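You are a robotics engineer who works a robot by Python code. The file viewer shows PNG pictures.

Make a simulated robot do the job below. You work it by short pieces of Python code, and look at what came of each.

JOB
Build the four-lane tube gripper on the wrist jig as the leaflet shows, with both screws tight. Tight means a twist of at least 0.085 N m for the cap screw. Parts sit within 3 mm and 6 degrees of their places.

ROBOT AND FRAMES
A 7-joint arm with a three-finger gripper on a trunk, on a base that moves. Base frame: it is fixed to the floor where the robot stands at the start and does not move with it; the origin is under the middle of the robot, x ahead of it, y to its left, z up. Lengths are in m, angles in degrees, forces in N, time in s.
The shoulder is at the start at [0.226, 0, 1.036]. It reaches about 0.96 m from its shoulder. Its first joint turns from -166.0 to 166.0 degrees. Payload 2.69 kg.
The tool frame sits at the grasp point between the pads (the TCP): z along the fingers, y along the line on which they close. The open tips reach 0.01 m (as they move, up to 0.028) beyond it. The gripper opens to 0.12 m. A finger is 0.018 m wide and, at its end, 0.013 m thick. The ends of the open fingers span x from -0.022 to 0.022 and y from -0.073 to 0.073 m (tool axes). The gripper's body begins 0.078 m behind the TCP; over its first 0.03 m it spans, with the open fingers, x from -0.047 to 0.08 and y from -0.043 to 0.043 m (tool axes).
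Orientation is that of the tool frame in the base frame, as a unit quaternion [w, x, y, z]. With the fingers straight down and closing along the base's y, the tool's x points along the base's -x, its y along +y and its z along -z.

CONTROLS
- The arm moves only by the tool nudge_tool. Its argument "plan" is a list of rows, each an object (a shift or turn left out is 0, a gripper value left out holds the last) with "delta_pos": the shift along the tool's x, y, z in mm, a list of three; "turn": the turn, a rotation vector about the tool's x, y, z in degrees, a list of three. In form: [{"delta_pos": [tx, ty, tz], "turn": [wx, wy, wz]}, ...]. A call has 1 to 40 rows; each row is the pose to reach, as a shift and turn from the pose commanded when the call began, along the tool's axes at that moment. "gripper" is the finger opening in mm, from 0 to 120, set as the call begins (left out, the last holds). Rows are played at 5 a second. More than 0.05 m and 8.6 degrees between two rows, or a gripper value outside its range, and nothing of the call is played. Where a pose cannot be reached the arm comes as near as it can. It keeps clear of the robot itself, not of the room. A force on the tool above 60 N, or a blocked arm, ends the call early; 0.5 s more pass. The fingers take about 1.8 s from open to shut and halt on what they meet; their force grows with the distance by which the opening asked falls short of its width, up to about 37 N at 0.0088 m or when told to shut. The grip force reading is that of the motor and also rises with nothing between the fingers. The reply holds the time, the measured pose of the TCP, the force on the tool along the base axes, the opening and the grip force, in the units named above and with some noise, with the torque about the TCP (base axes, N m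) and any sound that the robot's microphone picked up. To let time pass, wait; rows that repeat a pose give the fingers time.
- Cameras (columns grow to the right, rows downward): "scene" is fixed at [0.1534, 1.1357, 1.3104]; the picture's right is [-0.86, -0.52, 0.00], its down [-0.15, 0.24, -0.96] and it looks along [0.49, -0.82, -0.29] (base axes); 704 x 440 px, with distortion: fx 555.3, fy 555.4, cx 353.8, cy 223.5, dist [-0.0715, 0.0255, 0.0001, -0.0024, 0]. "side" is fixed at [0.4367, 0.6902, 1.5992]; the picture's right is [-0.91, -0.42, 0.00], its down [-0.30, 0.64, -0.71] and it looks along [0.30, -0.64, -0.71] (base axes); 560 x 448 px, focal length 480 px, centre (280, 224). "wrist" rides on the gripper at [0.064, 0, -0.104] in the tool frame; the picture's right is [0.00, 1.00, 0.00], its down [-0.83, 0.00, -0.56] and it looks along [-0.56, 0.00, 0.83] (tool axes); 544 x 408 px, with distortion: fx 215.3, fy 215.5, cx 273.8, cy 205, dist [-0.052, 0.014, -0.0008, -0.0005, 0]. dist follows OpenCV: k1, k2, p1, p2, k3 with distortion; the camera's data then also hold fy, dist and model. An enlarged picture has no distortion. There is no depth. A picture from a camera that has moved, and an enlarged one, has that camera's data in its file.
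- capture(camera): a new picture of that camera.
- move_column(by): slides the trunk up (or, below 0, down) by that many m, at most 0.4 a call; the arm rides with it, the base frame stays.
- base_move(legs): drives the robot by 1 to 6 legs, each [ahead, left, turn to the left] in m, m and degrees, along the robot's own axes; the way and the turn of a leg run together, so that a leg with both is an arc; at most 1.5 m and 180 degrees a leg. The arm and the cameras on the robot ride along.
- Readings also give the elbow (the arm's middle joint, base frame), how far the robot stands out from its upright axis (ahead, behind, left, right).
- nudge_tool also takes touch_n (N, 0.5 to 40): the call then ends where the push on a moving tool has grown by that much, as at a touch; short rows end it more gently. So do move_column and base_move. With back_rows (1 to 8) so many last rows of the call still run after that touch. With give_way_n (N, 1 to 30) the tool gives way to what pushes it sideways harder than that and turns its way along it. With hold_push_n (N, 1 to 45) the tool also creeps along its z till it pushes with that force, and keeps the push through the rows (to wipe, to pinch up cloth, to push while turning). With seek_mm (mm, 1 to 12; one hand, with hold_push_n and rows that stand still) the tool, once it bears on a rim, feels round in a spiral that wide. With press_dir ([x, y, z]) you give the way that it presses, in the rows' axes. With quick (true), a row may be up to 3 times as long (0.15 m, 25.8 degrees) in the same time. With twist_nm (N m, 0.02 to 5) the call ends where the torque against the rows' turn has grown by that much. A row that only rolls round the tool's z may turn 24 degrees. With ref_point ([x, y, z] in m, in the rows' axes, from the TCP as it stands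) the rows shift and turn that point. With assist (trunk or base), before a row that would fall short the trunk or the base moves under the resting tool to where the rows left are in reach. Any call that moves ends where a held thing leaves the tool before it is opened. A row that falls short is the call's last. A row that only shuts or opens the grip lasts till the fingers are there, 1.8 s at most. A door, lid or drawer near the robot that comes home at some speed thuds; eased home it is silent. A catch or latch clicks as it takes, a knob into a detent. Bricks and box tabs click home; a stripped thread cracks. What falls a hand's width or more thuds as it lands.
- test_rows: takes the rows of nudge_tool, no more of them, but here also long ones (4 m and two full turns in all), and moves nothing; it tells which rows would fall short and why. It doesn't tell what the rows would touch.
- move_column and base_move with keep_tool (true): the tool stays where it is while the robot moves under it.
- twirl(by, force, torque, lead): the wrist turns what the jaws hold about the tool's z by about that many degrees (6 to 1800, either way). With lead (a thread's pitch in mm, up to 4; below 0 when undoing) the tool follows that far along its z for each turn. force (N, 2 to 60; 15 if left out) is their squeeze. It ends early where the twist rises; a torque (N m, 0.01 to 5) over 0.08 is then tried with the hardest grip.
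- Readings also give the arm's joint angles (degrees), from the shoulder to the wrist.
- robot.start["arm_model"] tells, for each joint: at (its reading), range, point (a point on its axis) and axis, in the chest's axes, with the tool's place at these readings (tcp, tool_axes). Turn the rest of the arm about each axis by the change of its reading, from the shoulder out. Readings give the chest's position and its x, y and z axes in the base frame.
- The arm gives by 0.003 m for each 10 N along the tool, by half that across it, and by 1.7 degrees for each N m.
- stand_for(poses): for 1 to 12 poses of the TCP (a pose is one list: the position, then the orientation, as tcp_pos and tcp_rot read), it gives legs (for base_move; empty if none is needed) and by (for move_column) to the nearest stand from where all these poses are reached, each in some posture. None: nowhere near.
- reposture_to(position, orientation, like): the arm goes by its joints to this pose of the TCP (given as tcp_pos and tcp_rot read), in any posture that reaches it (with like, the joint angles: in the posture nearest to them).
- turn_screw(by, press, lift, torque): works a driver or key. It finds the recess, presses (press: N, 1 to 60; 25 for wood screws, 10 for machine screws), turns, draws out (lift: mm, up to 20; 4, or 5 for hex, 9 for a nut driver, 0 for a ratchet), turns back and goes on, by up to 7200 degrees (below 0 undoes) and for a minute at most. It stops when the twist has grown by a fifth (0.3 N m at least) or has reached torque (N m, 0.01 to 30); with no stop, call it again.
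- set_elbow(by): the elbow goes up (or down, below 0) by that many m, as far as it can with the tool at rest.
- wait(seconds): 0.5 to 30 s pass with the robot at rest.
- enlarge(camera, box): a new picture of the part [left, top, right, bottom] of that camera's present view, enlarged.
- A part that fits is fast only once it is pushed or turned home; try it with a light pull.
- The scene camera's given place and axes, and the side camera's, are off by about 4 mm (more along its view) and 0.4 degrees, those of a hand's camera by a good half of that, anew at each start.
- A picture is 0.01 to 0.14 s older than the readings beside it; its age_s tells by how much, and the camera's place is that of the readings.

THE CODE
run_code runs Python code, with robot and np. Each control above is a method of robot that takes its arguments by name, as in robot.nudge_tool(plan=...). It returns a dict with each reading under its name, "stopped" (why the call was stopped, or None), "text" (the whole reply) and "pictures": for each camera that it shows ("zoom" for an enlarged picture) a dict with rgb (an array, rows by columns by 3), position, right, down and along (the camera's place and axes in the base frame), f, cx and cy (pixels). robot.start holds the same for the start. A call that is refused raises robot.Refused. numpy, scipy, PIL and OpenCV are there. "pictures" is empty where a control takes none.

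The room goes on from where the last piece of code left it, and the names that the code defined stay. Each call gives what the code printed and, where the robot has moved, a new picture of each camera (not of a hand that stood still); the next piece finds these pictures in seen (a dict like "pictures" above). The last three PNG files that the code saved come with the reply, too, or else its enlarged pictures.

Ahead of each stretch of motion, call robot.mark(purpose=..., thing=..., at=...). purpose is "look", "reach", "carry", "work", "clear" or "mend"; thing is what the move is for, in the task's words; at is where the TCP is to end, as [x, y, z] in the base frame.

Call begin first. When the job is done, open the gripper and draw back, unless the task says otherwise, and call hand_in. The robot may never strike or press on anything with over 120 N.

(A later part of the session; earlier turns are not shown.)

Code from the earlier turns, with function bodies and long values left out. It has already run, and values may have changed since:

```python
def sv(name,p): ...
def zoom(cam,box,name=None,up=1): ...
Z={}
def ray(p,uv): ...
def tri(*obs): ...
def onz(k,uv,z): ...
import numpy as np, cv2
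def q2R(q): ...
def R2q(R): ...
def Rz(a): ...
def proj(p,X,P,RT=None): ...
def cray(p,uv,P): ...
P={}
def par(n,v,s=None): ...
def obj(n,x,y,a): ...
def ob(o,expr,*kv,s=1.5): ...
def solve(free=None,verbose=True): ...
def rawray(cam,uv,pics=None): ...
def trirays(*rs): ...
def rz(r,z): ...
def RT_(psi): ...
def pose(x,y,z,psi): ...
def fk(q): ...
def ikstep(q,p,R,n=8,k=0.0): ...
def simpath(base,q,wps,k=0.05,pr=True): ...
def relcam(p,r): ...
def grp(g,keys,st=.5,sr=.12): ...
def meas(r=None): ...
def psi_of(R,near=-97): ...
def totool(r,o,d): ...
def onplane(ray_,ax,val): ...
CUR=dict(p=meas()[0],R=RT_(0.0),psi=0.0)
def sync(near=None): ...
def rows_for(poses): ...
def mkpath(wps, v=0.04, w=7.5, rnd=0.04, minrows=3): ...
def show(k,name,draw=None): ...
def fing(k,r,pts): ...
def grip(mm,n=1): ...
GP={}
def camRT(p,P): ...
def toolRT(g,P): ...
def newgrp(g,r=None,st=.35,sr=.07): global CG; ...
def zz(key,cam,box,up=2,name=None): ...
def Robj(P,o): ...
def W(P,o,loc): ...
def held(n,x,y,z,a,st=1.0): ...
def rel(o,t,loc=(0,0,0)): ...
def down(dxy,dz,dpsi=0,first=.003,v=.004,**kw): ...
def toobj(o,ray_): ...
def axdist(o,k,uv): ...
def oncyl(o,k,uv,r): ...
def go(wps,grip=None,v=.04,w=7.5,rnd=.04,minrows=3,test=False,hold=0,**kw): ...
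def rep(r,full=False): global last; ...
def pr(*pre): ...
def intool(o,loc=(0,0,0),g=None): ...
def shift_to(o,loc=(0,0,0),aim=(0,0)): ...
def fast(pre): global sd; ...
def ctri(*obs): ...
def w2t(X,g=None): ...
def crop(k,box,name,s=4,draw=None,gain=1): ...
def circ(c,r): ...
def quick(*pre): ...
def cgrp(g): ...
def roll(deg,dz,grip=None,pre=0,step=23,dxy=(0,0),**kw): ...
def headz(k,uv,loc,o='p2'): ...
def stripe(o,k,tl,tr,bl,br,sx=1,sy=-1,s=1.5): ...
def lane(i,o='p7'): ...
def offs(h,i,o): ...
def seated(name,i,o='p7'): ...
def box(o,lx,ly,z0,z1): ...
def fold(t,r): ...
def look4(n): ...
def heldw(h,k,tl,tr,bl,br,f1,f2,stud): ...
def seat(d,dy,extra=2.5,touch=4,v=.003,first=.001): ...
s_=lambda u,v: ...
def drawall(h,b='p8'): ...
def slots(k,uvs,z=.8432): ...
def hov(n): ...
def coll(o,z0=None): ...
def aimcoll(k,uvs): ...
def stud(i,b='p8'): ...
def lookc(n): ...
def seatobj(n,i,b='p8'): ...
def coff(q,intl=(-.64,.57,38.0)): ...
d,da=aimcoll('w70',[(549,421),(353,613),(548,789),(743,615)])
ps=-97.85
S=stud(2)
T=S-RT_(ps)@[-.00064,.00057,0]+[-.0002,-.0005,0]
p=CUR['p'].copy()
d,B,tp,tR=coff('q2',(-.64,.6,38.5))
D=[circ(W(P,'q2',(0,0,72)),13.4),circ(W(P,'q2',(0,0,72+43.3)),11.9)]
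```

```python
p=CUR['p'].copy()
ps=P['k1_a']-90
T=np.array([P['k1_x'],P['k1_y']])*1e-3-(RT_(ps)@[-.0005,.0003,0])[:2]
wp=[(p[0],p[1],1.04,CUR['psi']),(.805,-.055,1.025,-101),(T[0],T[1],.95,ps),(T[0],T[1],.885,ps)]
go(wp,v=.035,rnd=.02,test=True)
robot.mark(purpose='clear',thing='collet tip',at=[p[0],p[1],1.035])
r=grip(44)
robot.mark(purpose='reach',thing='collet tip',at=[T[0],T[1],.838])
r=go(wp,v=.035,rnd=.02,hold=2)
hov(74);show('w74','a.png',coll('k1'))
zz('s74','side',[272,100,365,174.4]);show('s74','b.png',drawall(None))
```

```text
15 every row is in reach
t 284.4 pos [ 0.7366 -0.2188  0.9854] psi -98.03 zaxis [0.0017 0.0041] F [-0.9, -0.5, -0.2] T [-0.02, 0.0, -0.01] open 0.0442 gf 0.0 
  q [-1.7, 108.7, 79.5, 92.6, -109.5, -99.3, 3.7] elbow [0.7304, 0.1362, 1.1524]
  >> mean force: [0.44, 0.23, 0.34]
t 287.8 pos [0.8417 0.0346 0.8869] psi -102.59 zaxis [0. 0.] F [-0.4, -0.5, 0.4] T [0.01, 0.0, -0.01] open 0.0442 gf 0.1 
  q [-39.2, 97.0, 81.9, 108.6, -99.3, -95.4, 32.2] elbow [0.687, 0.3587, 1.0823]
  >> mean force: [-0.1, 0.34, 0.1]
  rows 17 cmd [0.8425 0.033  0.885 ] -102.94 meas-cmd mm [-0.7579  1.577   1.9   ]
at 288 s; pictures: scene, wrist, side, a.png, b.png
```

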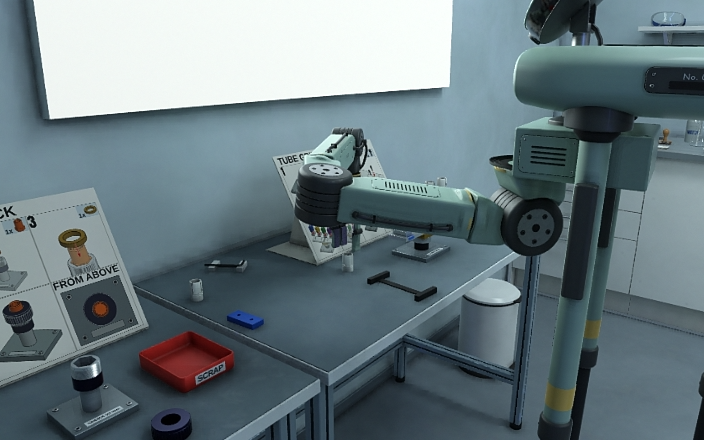

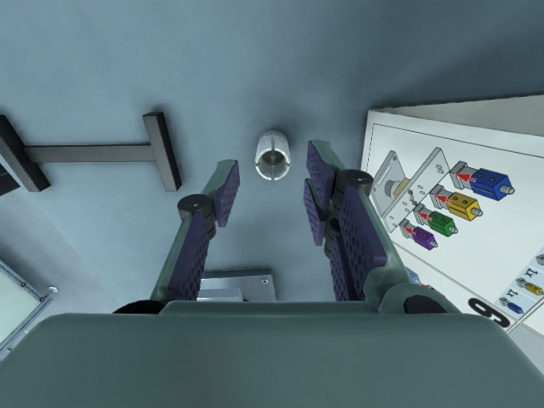

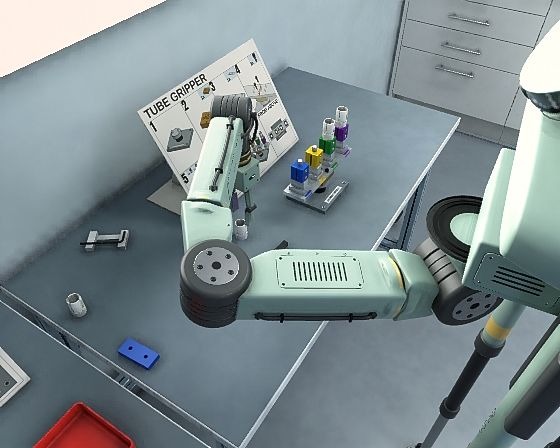

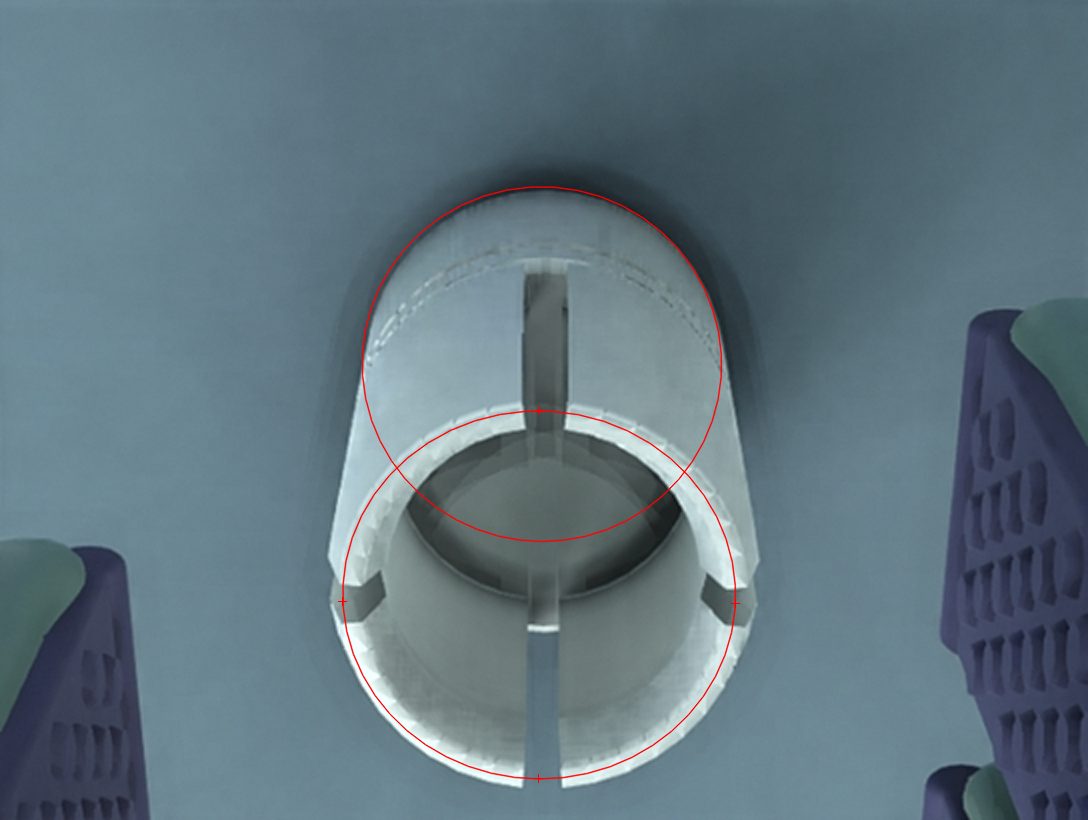

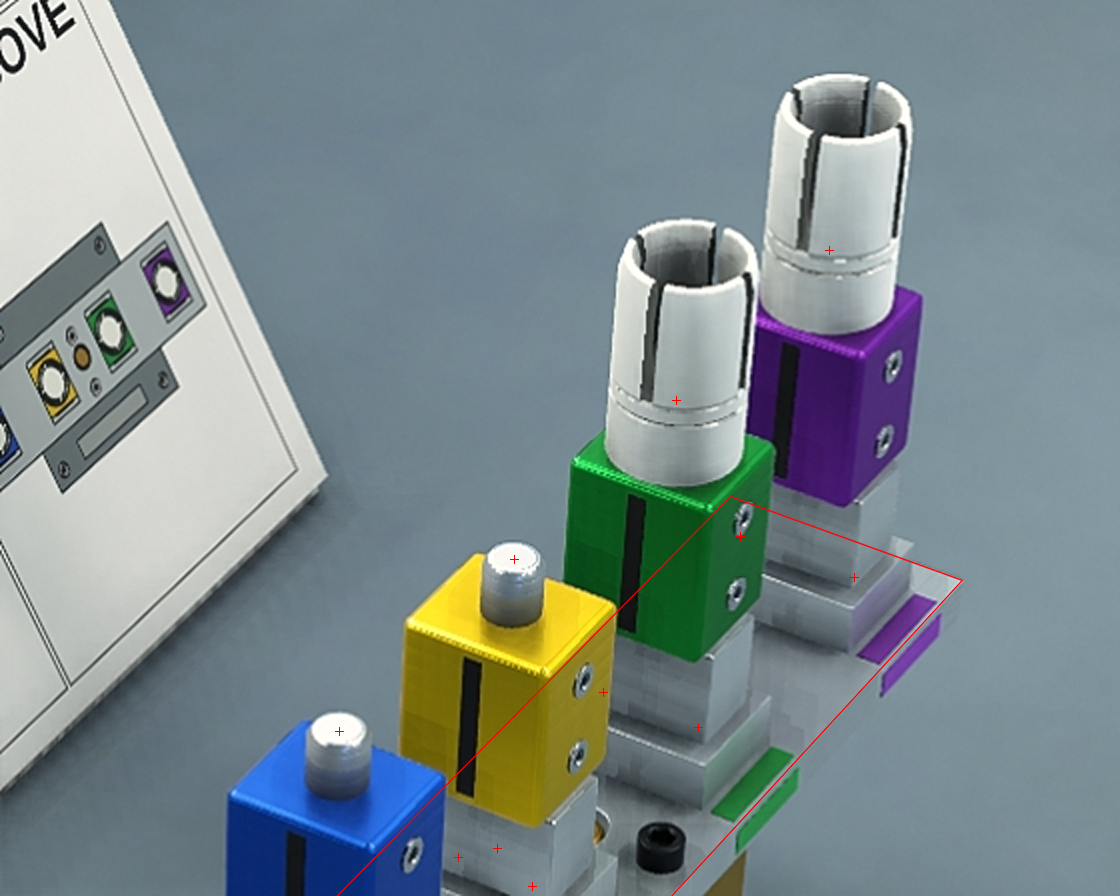

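```python
fold((0,0,1.0),(0,0,0));GP['g74']=(CUR['p'].copy(),CUR['R'].copy())
d,da=aimcoll('w74',[(544,415),(349,604),(542,778),(736,606)])
p=CUR['p'].copy()
r=go([(p[0]+d[0],p[1]+d[1],.868,CUR['psi']+da),(p[0]+d[0],p[1]+d[1],.838,CUR['psi']+da)],v=.016,rnd=.01)
r=grip(15)
cgrp('g75');zz('w75','wrist',[215,135,330,221.25],name='a.png')
```

```text
w74 centre [842.7  31.8 843.2] r [11.9 11.8 11.8 11.8] yaw -13.1 [  76.8  167.1 -103.1  -13.2]
in tool [-1.1157  0.5425 42.8   ] shift [ 0.0984 -0.6544  0.    ] dyaw -0.12015150275669839
t 289.6 pos [0.8425 0.0337 0.8387] psi -103.07 zaxis [-0.0012  0.0016] F [-0.3, 0.4, -0.5] T [-0.01, 0.02, 0.01] open 0.0442 gf 0.0 
  q [-39.3, 94.3, 86.6, 109.8, -95.2, -91.8, 32.4] elbow [0.6903, 0.3616, 1.0597]
  rows 6 cmd [0.8426 0.0324 0.838 ] -103.06 meas-cmd mm [-0.0564  1.3314  0.7   ]
t 290.5 pos [0.8425 0.0337 0.8388] psi -103.07 zaxis [-0.0012  0.0016] F [-0.8, 0.2, 0.3] T [0.01, -0.03, 0.02] open 0.0259 gf 35.5 
  q [-39.3, 94.3, 86.6, 109.8, -95.3, -91.8, 32.4] elbow [0.6903, 0.3616, 1.0597]
  >> mean force: [0.15, -0.15, 0.0]
at 291 s; pictures: scene, wrist, side, a.png
```

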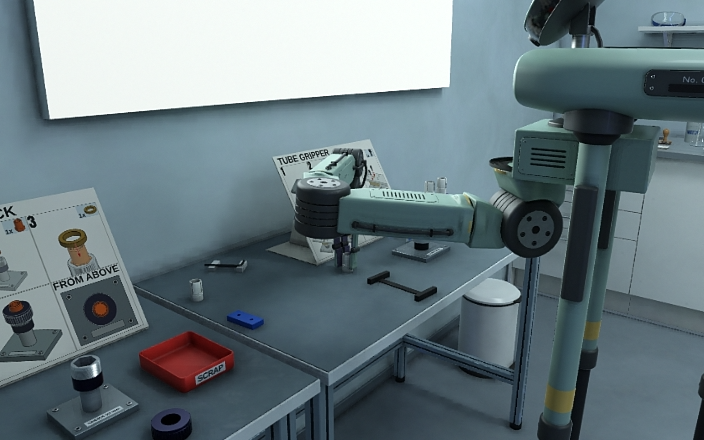

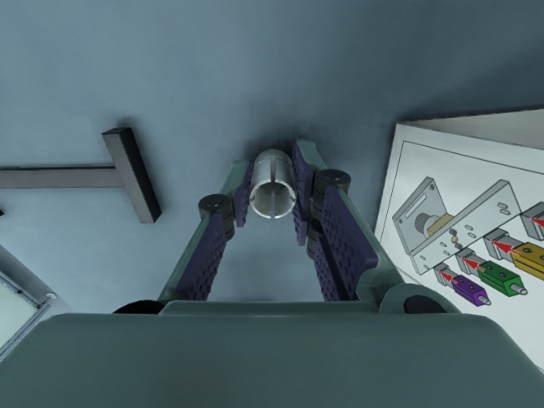

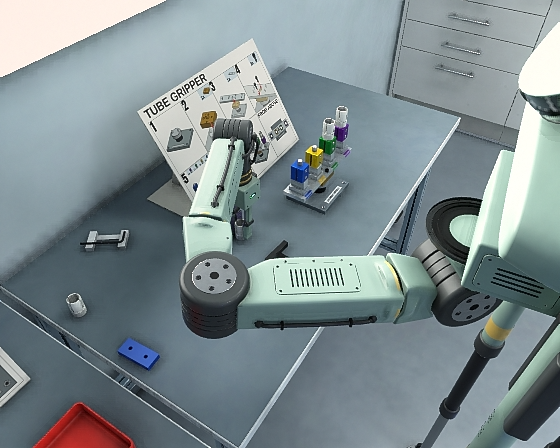

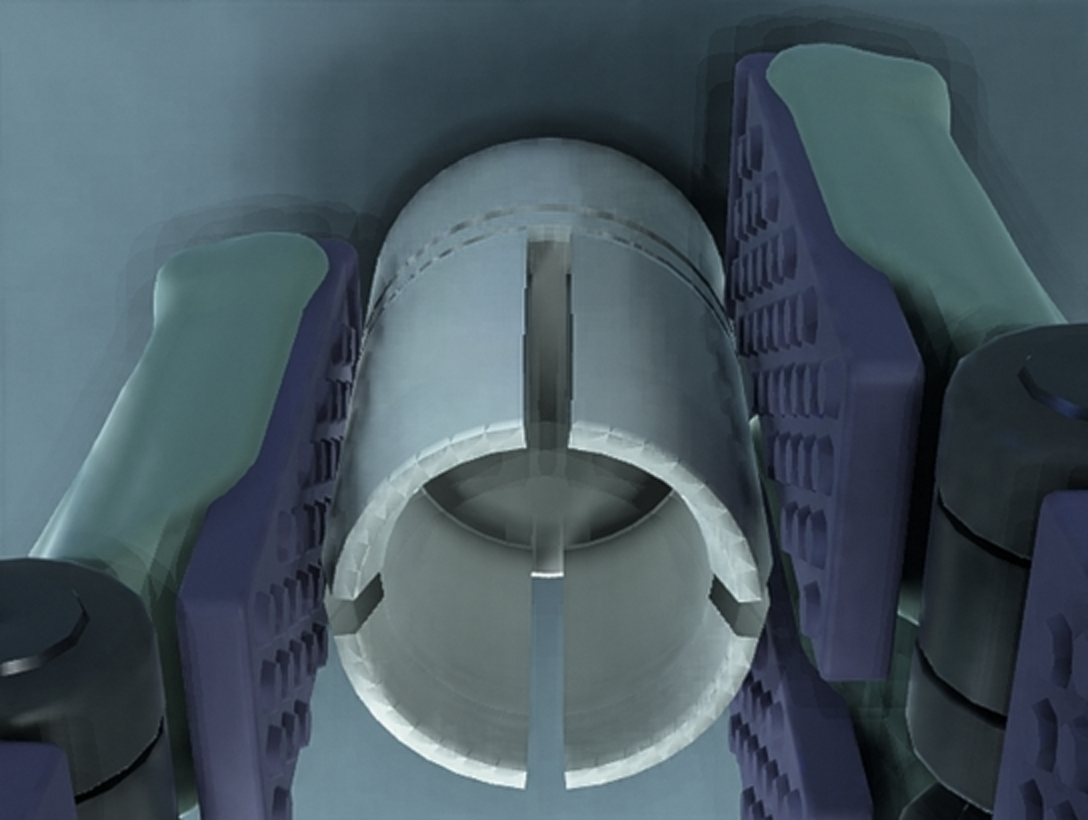

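```python
def inhand(k,uvs):
    best=None
    for z in np.arange(.841,.8455,.0001):
        X=np.array([rz(cray(Z[k],uv,P),z) for uv in uvs]);c=X.mean(0);e=abs(np.linalg.norm(X-c,axis=1).mean()-.01192)
        if best is None or e<best[0]: best=(e,c)
    t=w2t(best[1],Z[k]['grp']);t[2]+=43.2;print('collet bottom in tool',t);return t
inhand('w66',[(545,423),(341,608),(545,773),(750,610)]);inhand('w71',[(547,422),(343,605),(546,769),(749,607)])
IH=inhand('w75',[(547,434),(343,617),(545,779),(748,619)])
ps=-97.85
S=stud(1)
T=S-RT_(ps)@[IH[0]*1e-3,IH[1]*1e-3,0]+[-.0001,-.0007,0]
robot.mark(purpose='carry',thing='collet tip',at=[T[0],T[1],.986])
p=CUR['p'].copy()
r=go([(p[0],p[1],.90,CUR['psi']),(.815,-.025,1.025,-101),(T[0],T[1],1.032,ps),(T[0],T[1],1.002,ps)],v=.032,rnd=.02,hold=3)
lookc(76)
show('w76','a.png');show('v76','b.png',drawall(None));show('s76','c.png',drawall(None))
```

```text
collet bottom in tool [-0.6399  0.5696 38.    ]
collet bottom in tool [-1.0098  0.624  38.9   ]
collet bottom in tool [-1.6779  0.5957 38.7   ]
t 294.2 pos [ 0.743  -0.1542  1.0005] psi -97.87 zaxis [-0.0026  0.003 ] F [-0.4, -0.5, 0.1] T [-0.03, -0.02, -0.01] open 0.0259 gf 36.7 
  q [-12.6, 111.9, 77.2, 99.8, -114.1, -98.1, 6.4] elbow [0.722, 0.2009, 1.1737]
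  >> mean force: [-0.13, -0.03, -0.08]
  rows 18 cmd [ 0.7456 -0.1545  1.002 ] -97.85 meas-cmd mm [-2.5844  0.3039 -1.5   ]
at 294 s; pictures: scene, wrist, side, a.png, b.png, c.png
```

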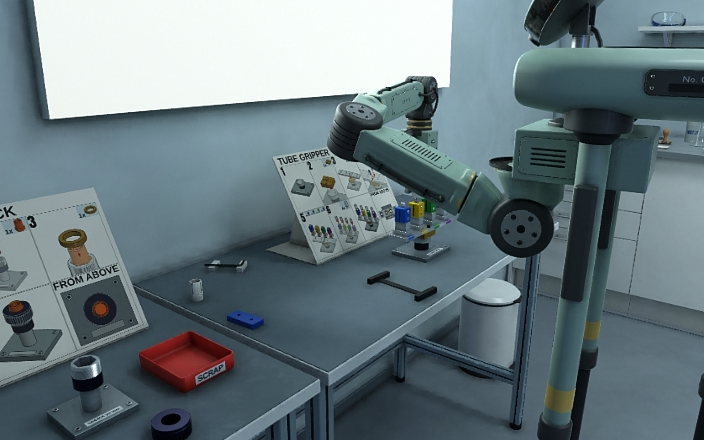

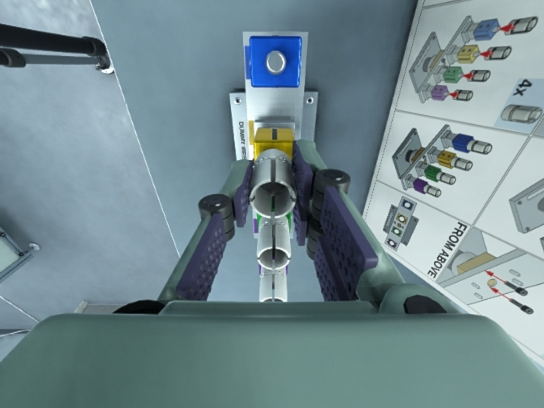

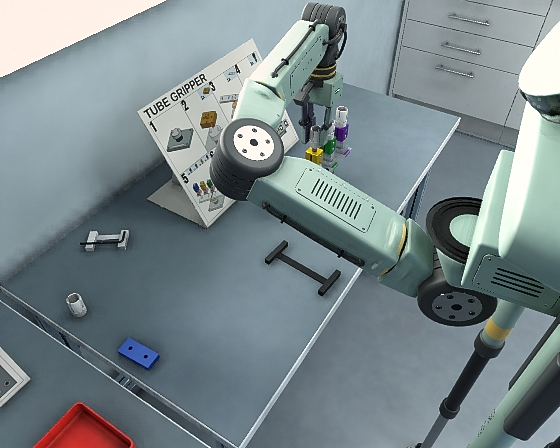

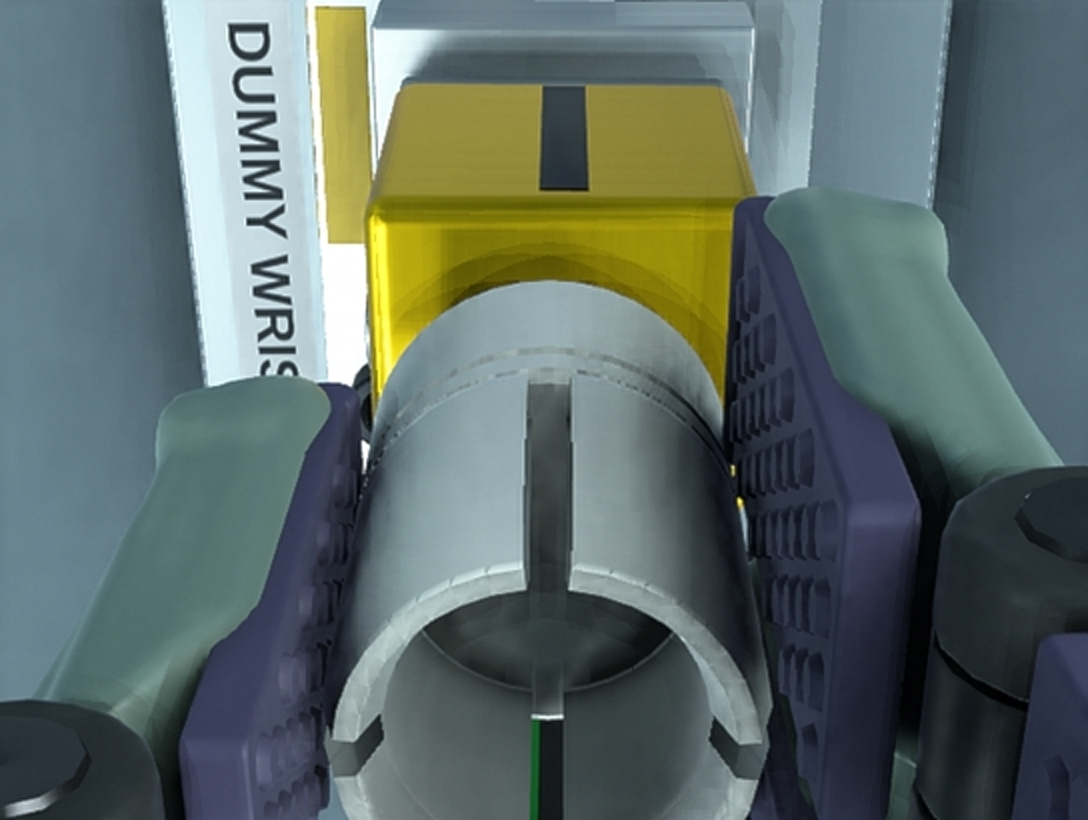

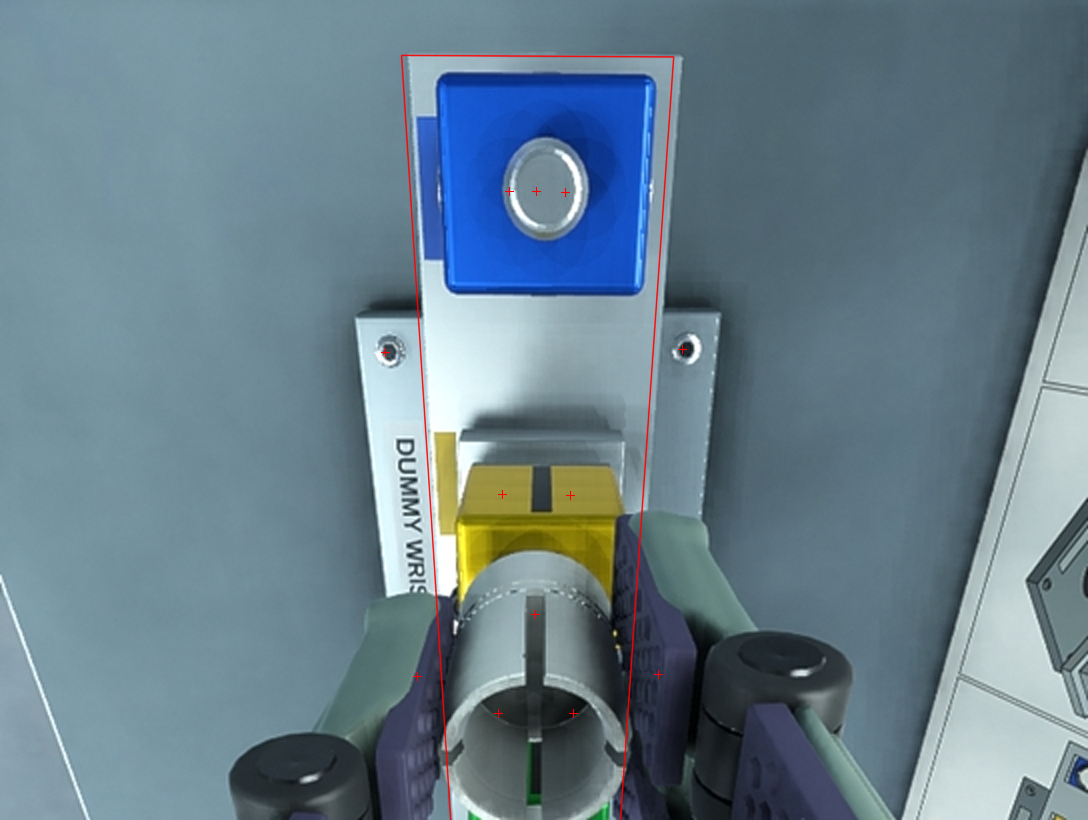

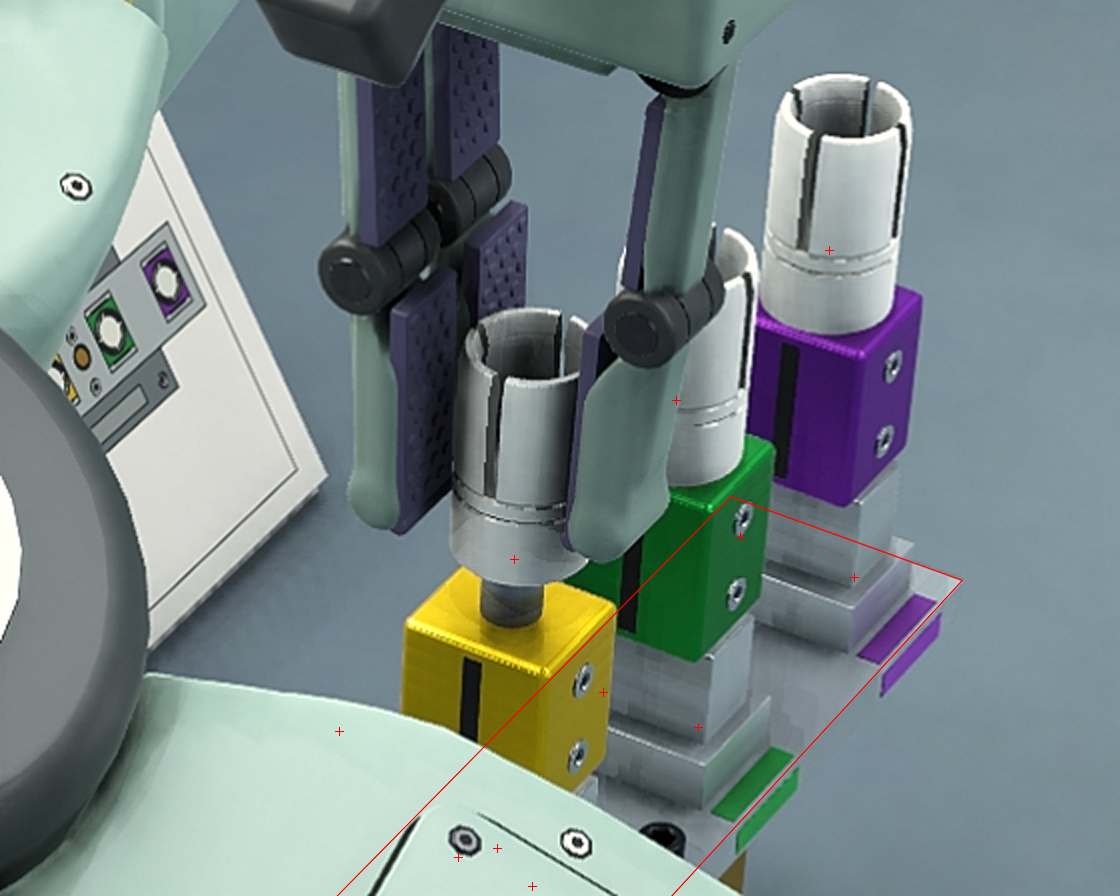

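```python
seatobj('q1',1);seatobj('q0',0)
stripe('q1','w76',(539,189),(588,190),(541,86),(585,87),sx=-1)
ob('q1','(fL,-fW,fH)',('w76',(372,28)));ob('q1','(-fL,-fW,fH)',('w76',(754,28)))
stripe('q1','s76',(464,657),(481,663),None,None)
ob('q1','(0,0,cH)',('s74',(513,557)));stripe('q1','s74',(464,657),(481,663),(456,792),(473,798))
ob('q0','(0,0,cH)',('s74',(338,729)),('v76',(546,188)))
ob('jig','(-(jL-jS),-(jW-jS),jSz)',('v76',(389,351)));ob('jig','(-(jL-jS),(jW-jS),jSz)',('v76',(687,348)))
quick('q1_','q0_','g76_')
d,B,tp,tR=coff('q1',(-1.55,.6,38.5))
D=[circ(B,13.4),circ(B+[0,0,.0433],11.9),circ(W(P,'q1',(0,0,72)),5.6)]+box('q1',16,14,72,72)[:1]
show('w76','a.png',D);crop('s76',(350,280,690,700),'b.png',3,D)
```

```text
rms 0.4741323505875658
g76_t0=-0.92(0.19)  g76_r0=0.08(0.09)  g76_t1=-0.20(0.24)  g76_r1=0.09(0.09)  g76_t2=-0.40(0.56)  g76_r2=0.03(0.13)  q1_x=746.24(0.13)  q1_y=-155.69(0.17)  q1_a=-187.64(0.28)  q1_z=75.84(0.13)  q0_x=755.00(0.19)  q0_y=-92.99(0.22)  q0_a=-187.84(0.50)  q0_z=75.91(0.14)
stud in tool [-0.8113  1.7698 42.3464] collet bottom minus seat [-1.2533 -0.5781 15.2704] yaw -0.1819464743845316
at 294 s; pictures: a.png, b.png
```

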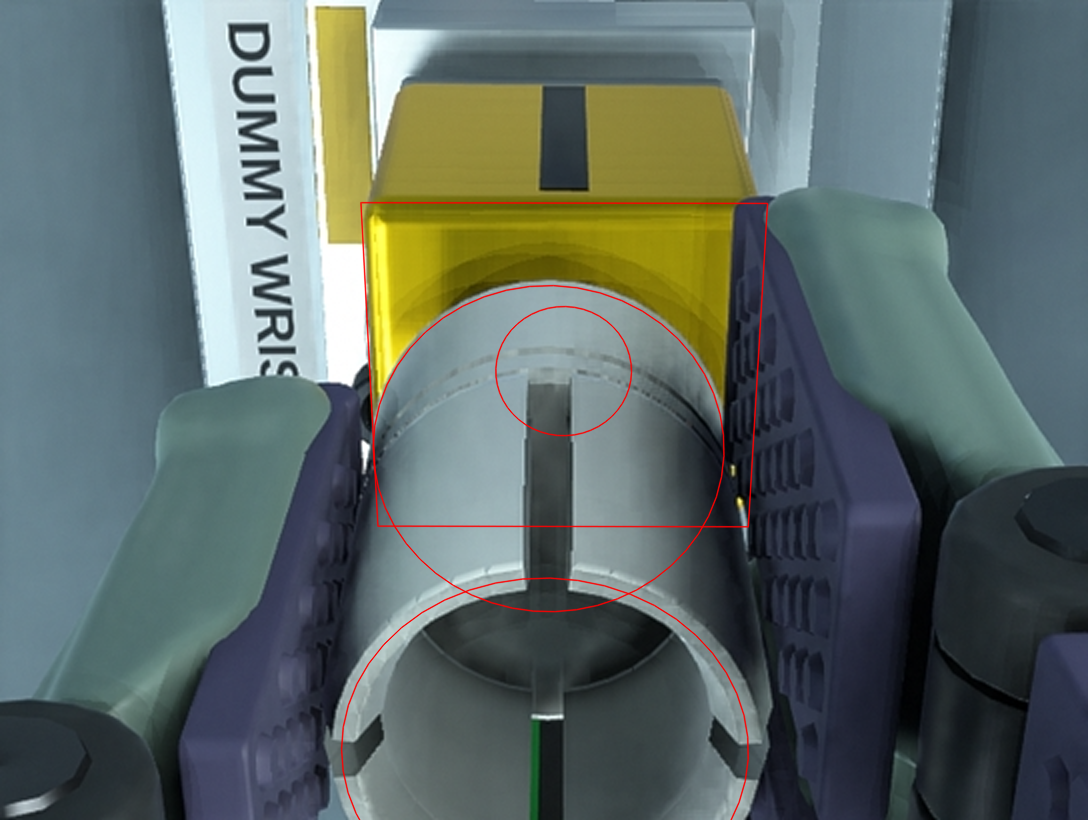

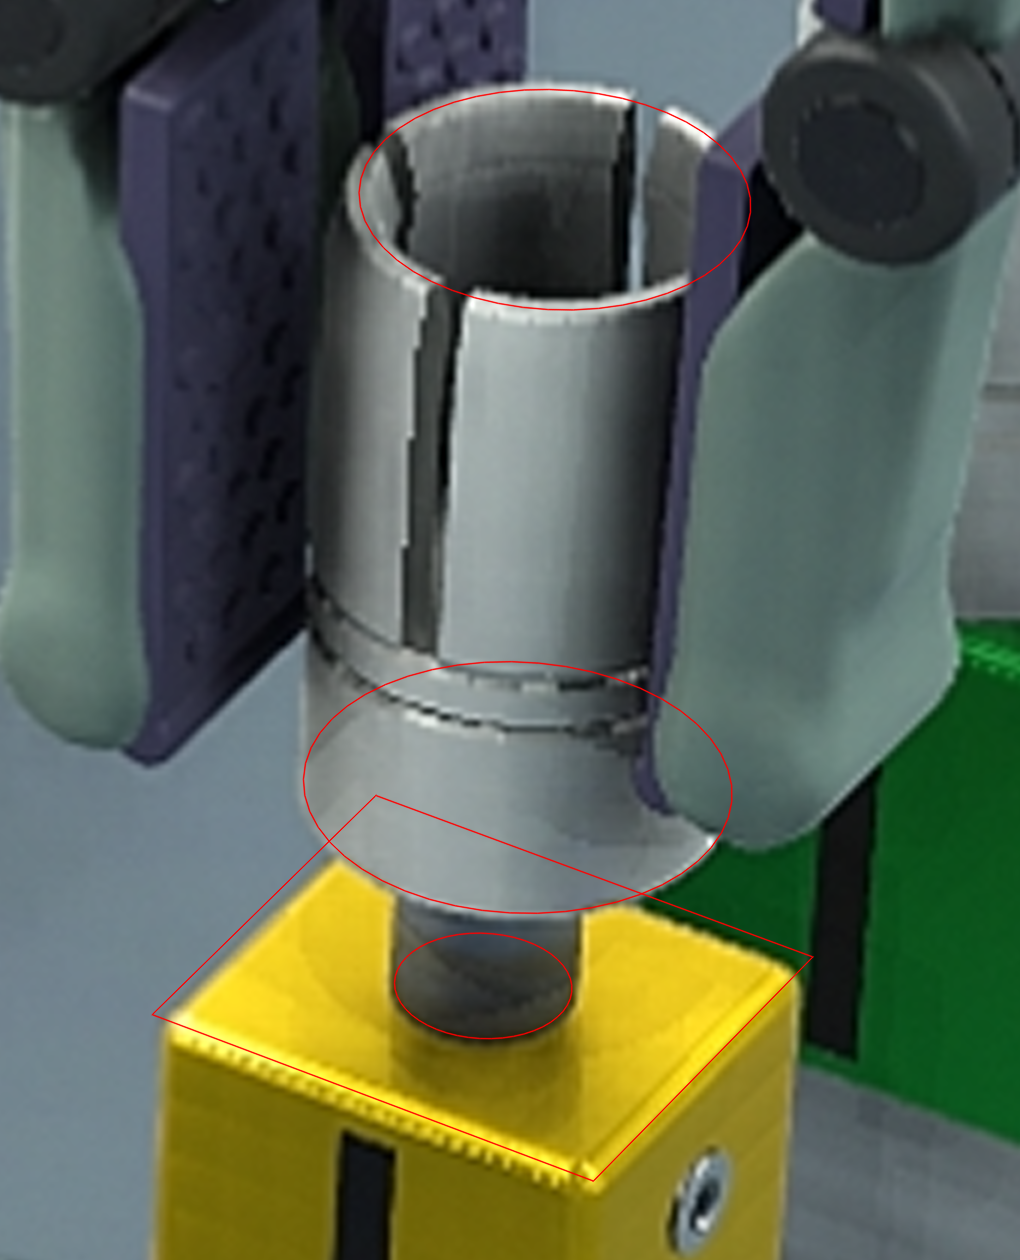

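```python
d[0]=-1.1;d[1]=-.5
r=seat(d,0,extra=4.5,touch=7,first=.0015)
lookc(77)
D=[circ(W(P,'q1',(0,0,72)),13.4),circ(W(P,'q1',(0,0,72+43.3)),11.9)]
show('x77','a.png');show('s77','b.png',D)
zz('c77b','scene',[140,255,257,328]);show('c77b','c.png',coll('k4'))
```

```text
t 296.7 pos [ 0.7445 -0.1542  0.9879] psi -97.87 zaxis [-0.0013  0.0015] F [-1.4, -1.6, 0.0] T [-0.01, 0.08, 0.03] open 0.0259 gf 36.8 
  q [-12.8, 110.5, 78.0, 101.0, -112.6, -97.3, 6.0] elbow [0.7254, 0.2004, 1.164]
  >> heard: snap
  >> stopped in row 10: the force on the tool changed by as much as was asked; the commanded pose now lies on the row's line, as far along as the tool got
  rows 10 cmd [ 0.7467 -0.154   0.9879] -97.85 meas-cmd mm [-2.1844 -0.1961 -0.0227]
travel 12.599999999999945 expected 15.270350305879088
at 297 s; pictures: scene, wrist, side, a.png, b.png, c.png
```

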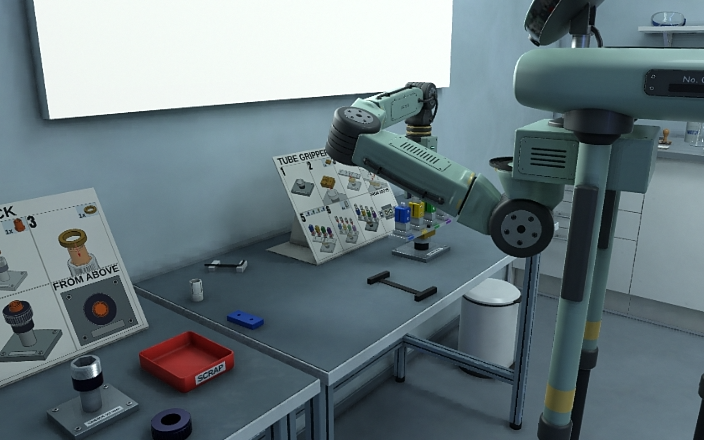

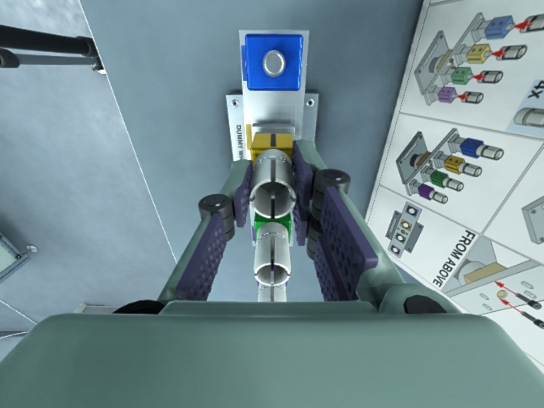

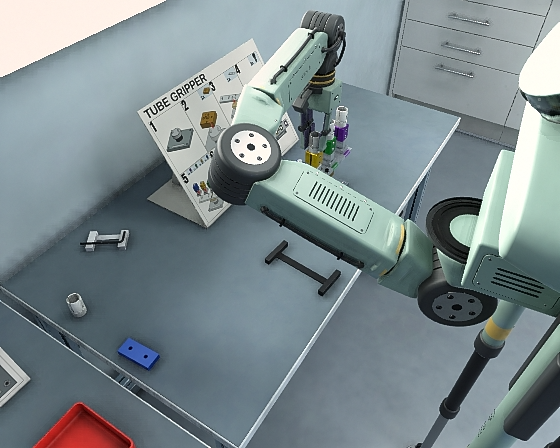

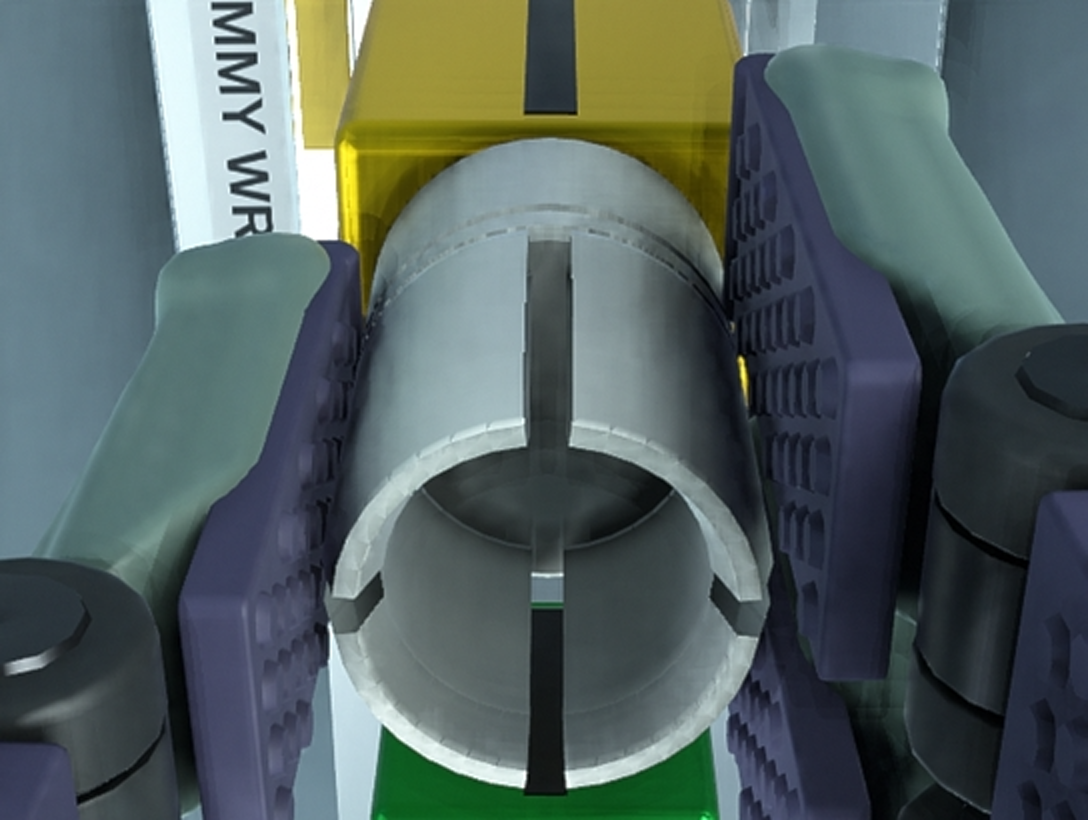

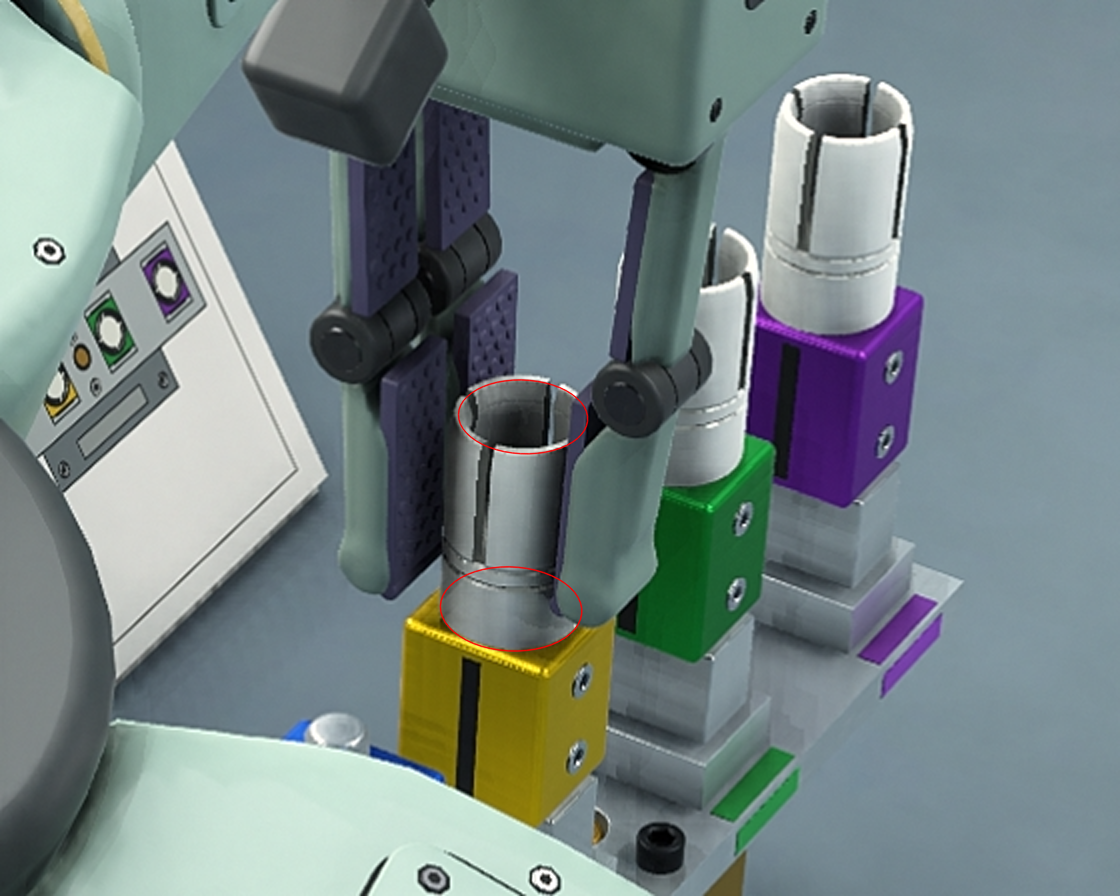

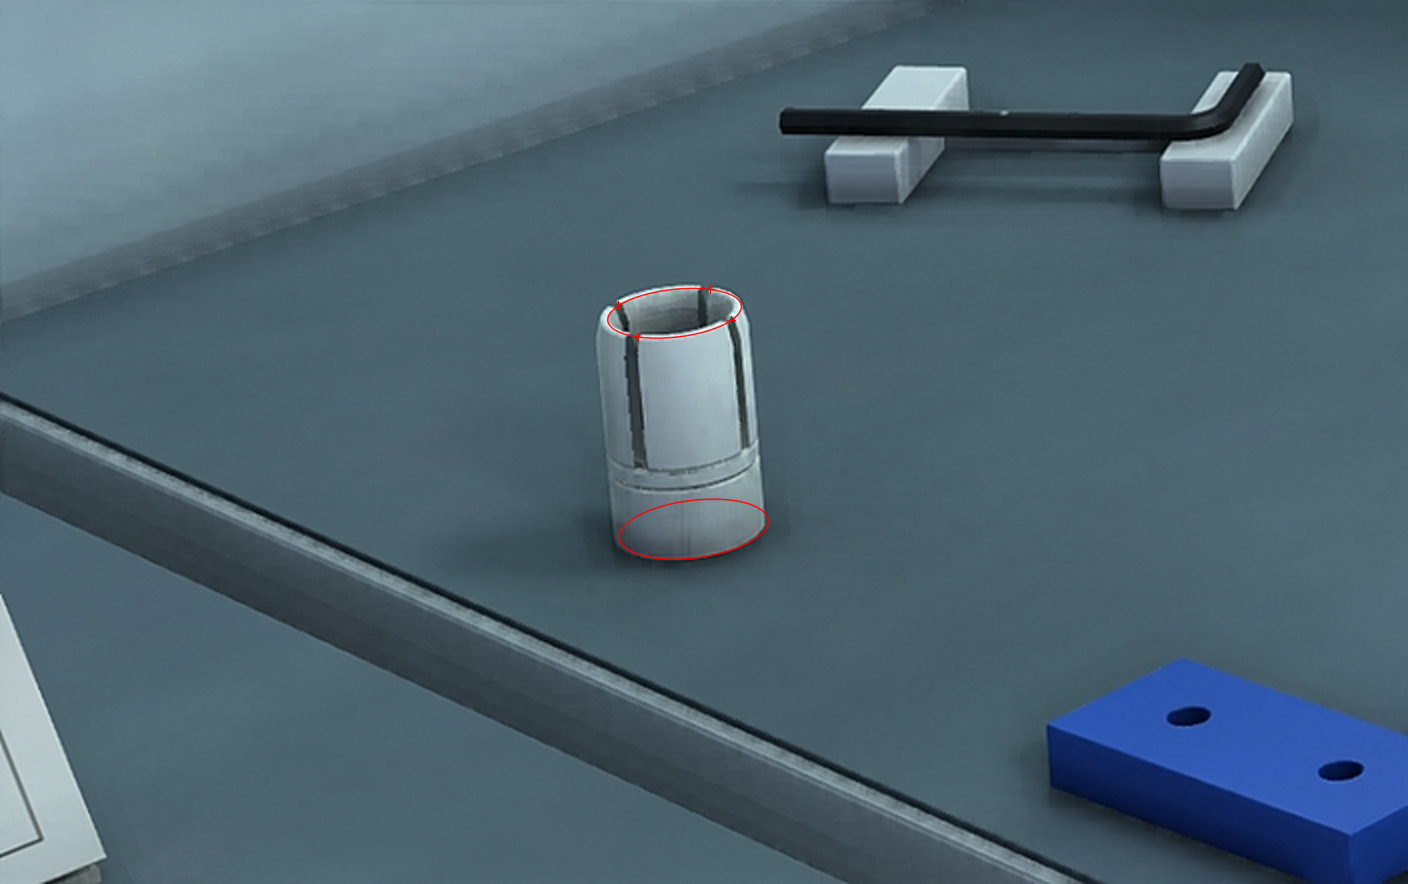

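```python
CUR['p'][2]=.987
zz('c78','scene',[0,170,260,400]);show('c78','a.png',[np.array([[1.035,.354,z] for z in np.linspace(.8,1.15,5)])]+[circ((1.035,.354,z),85) for z in(.93,1.0,1.1)])
p=CUR['p'].copy()
ps=P['k4_a']-90
T=np.array([P['k4_x'],P['k4_y']])*1e-3-(RT_(ps)@[-.0005,.0003,0])[:2]
wp=[(p[0],p[1],1.04,CUR['psi']),(.845,.06,1.02,-90),(T[0],T[1],.935,ps),(T[0],T[1],.885,ps)]
go(wp,v=.042,rnd=.022,test=True)
```

```text
19 every row is in reach
at 297 s; pictures: scene, wrist, side, a.png
```

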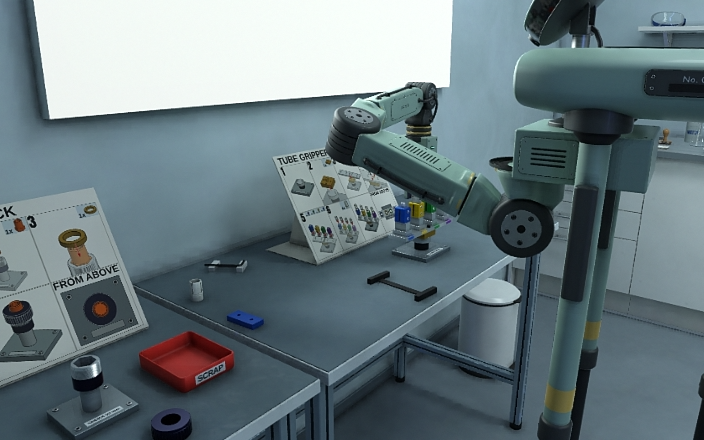

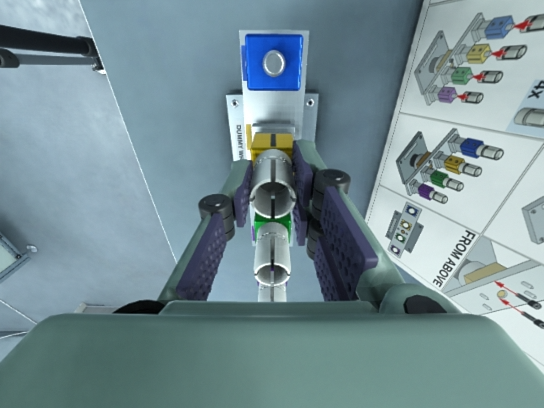

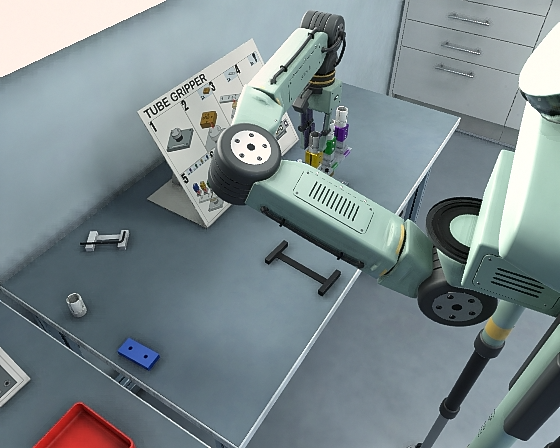

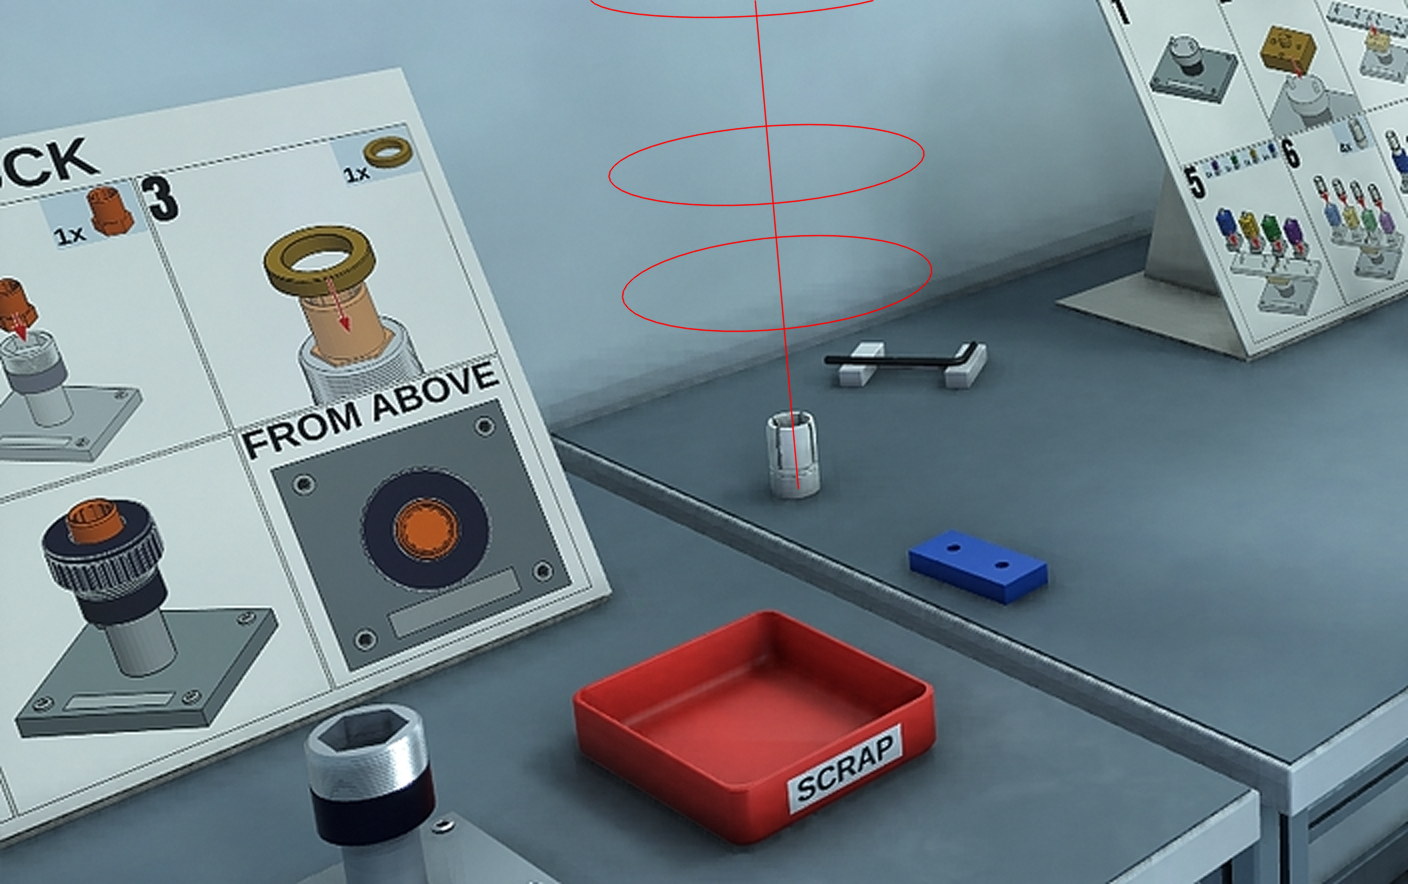

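```python
robot.mark(purpose='clear',thing='collet tip',at=[p[0],p[1],1.035])
r=grip(44)
robot.mark(purpose='reach',thing='collet tip',at=[T[0],T[1],.838])
r=go(wp,v=.042,rnd=.022,hold=2)
hov(79);show('w79','a.png',coll('k4'))
zz('s79','side',[272,100,365,174.4]);show('s79','b.png',drawall(None))
```

```text
t 297.8 pos [ 0.7456 -0.1541  0.9866] psi -97.87 zaxis [-0.0028  0.0002] F [0.4, -0.3, 0.1] T [0.01, 0.0, -0.04] open 0.0441 gf 0.0 
  q [-12.9, 110.4, 78.0, 100.9, -112.5, -97.3, 6.2] elbow [0.7254, 0.2004, 1.164]
  >> mean force: [-0.91, -0.73, 0.25]
t 302.3 pos [1.0334 0.3555 0.8851] psi -75.78 zaxis [-0.0007  0.0056] F [0.6, -0.4, 0.5] T [0.0, -0.02, 0.01] open 0.0441 gf 0.1 
  q [-43.1, 96.4, 86.3, 52.4, -92.4, -96.9, 66.2] elbow [0.6765, 0.3788, 1.0774]
  >> mean force: [-0.11, 0.05, -0.21]
  rows 21 cmd [1.0346 0.3547 0.885 ] -75.75 meas-cmd mm [-1.1724  0.7903  0.1   ]
at 302 s; pictures: scene, wrist, side, a.png, b.png
```

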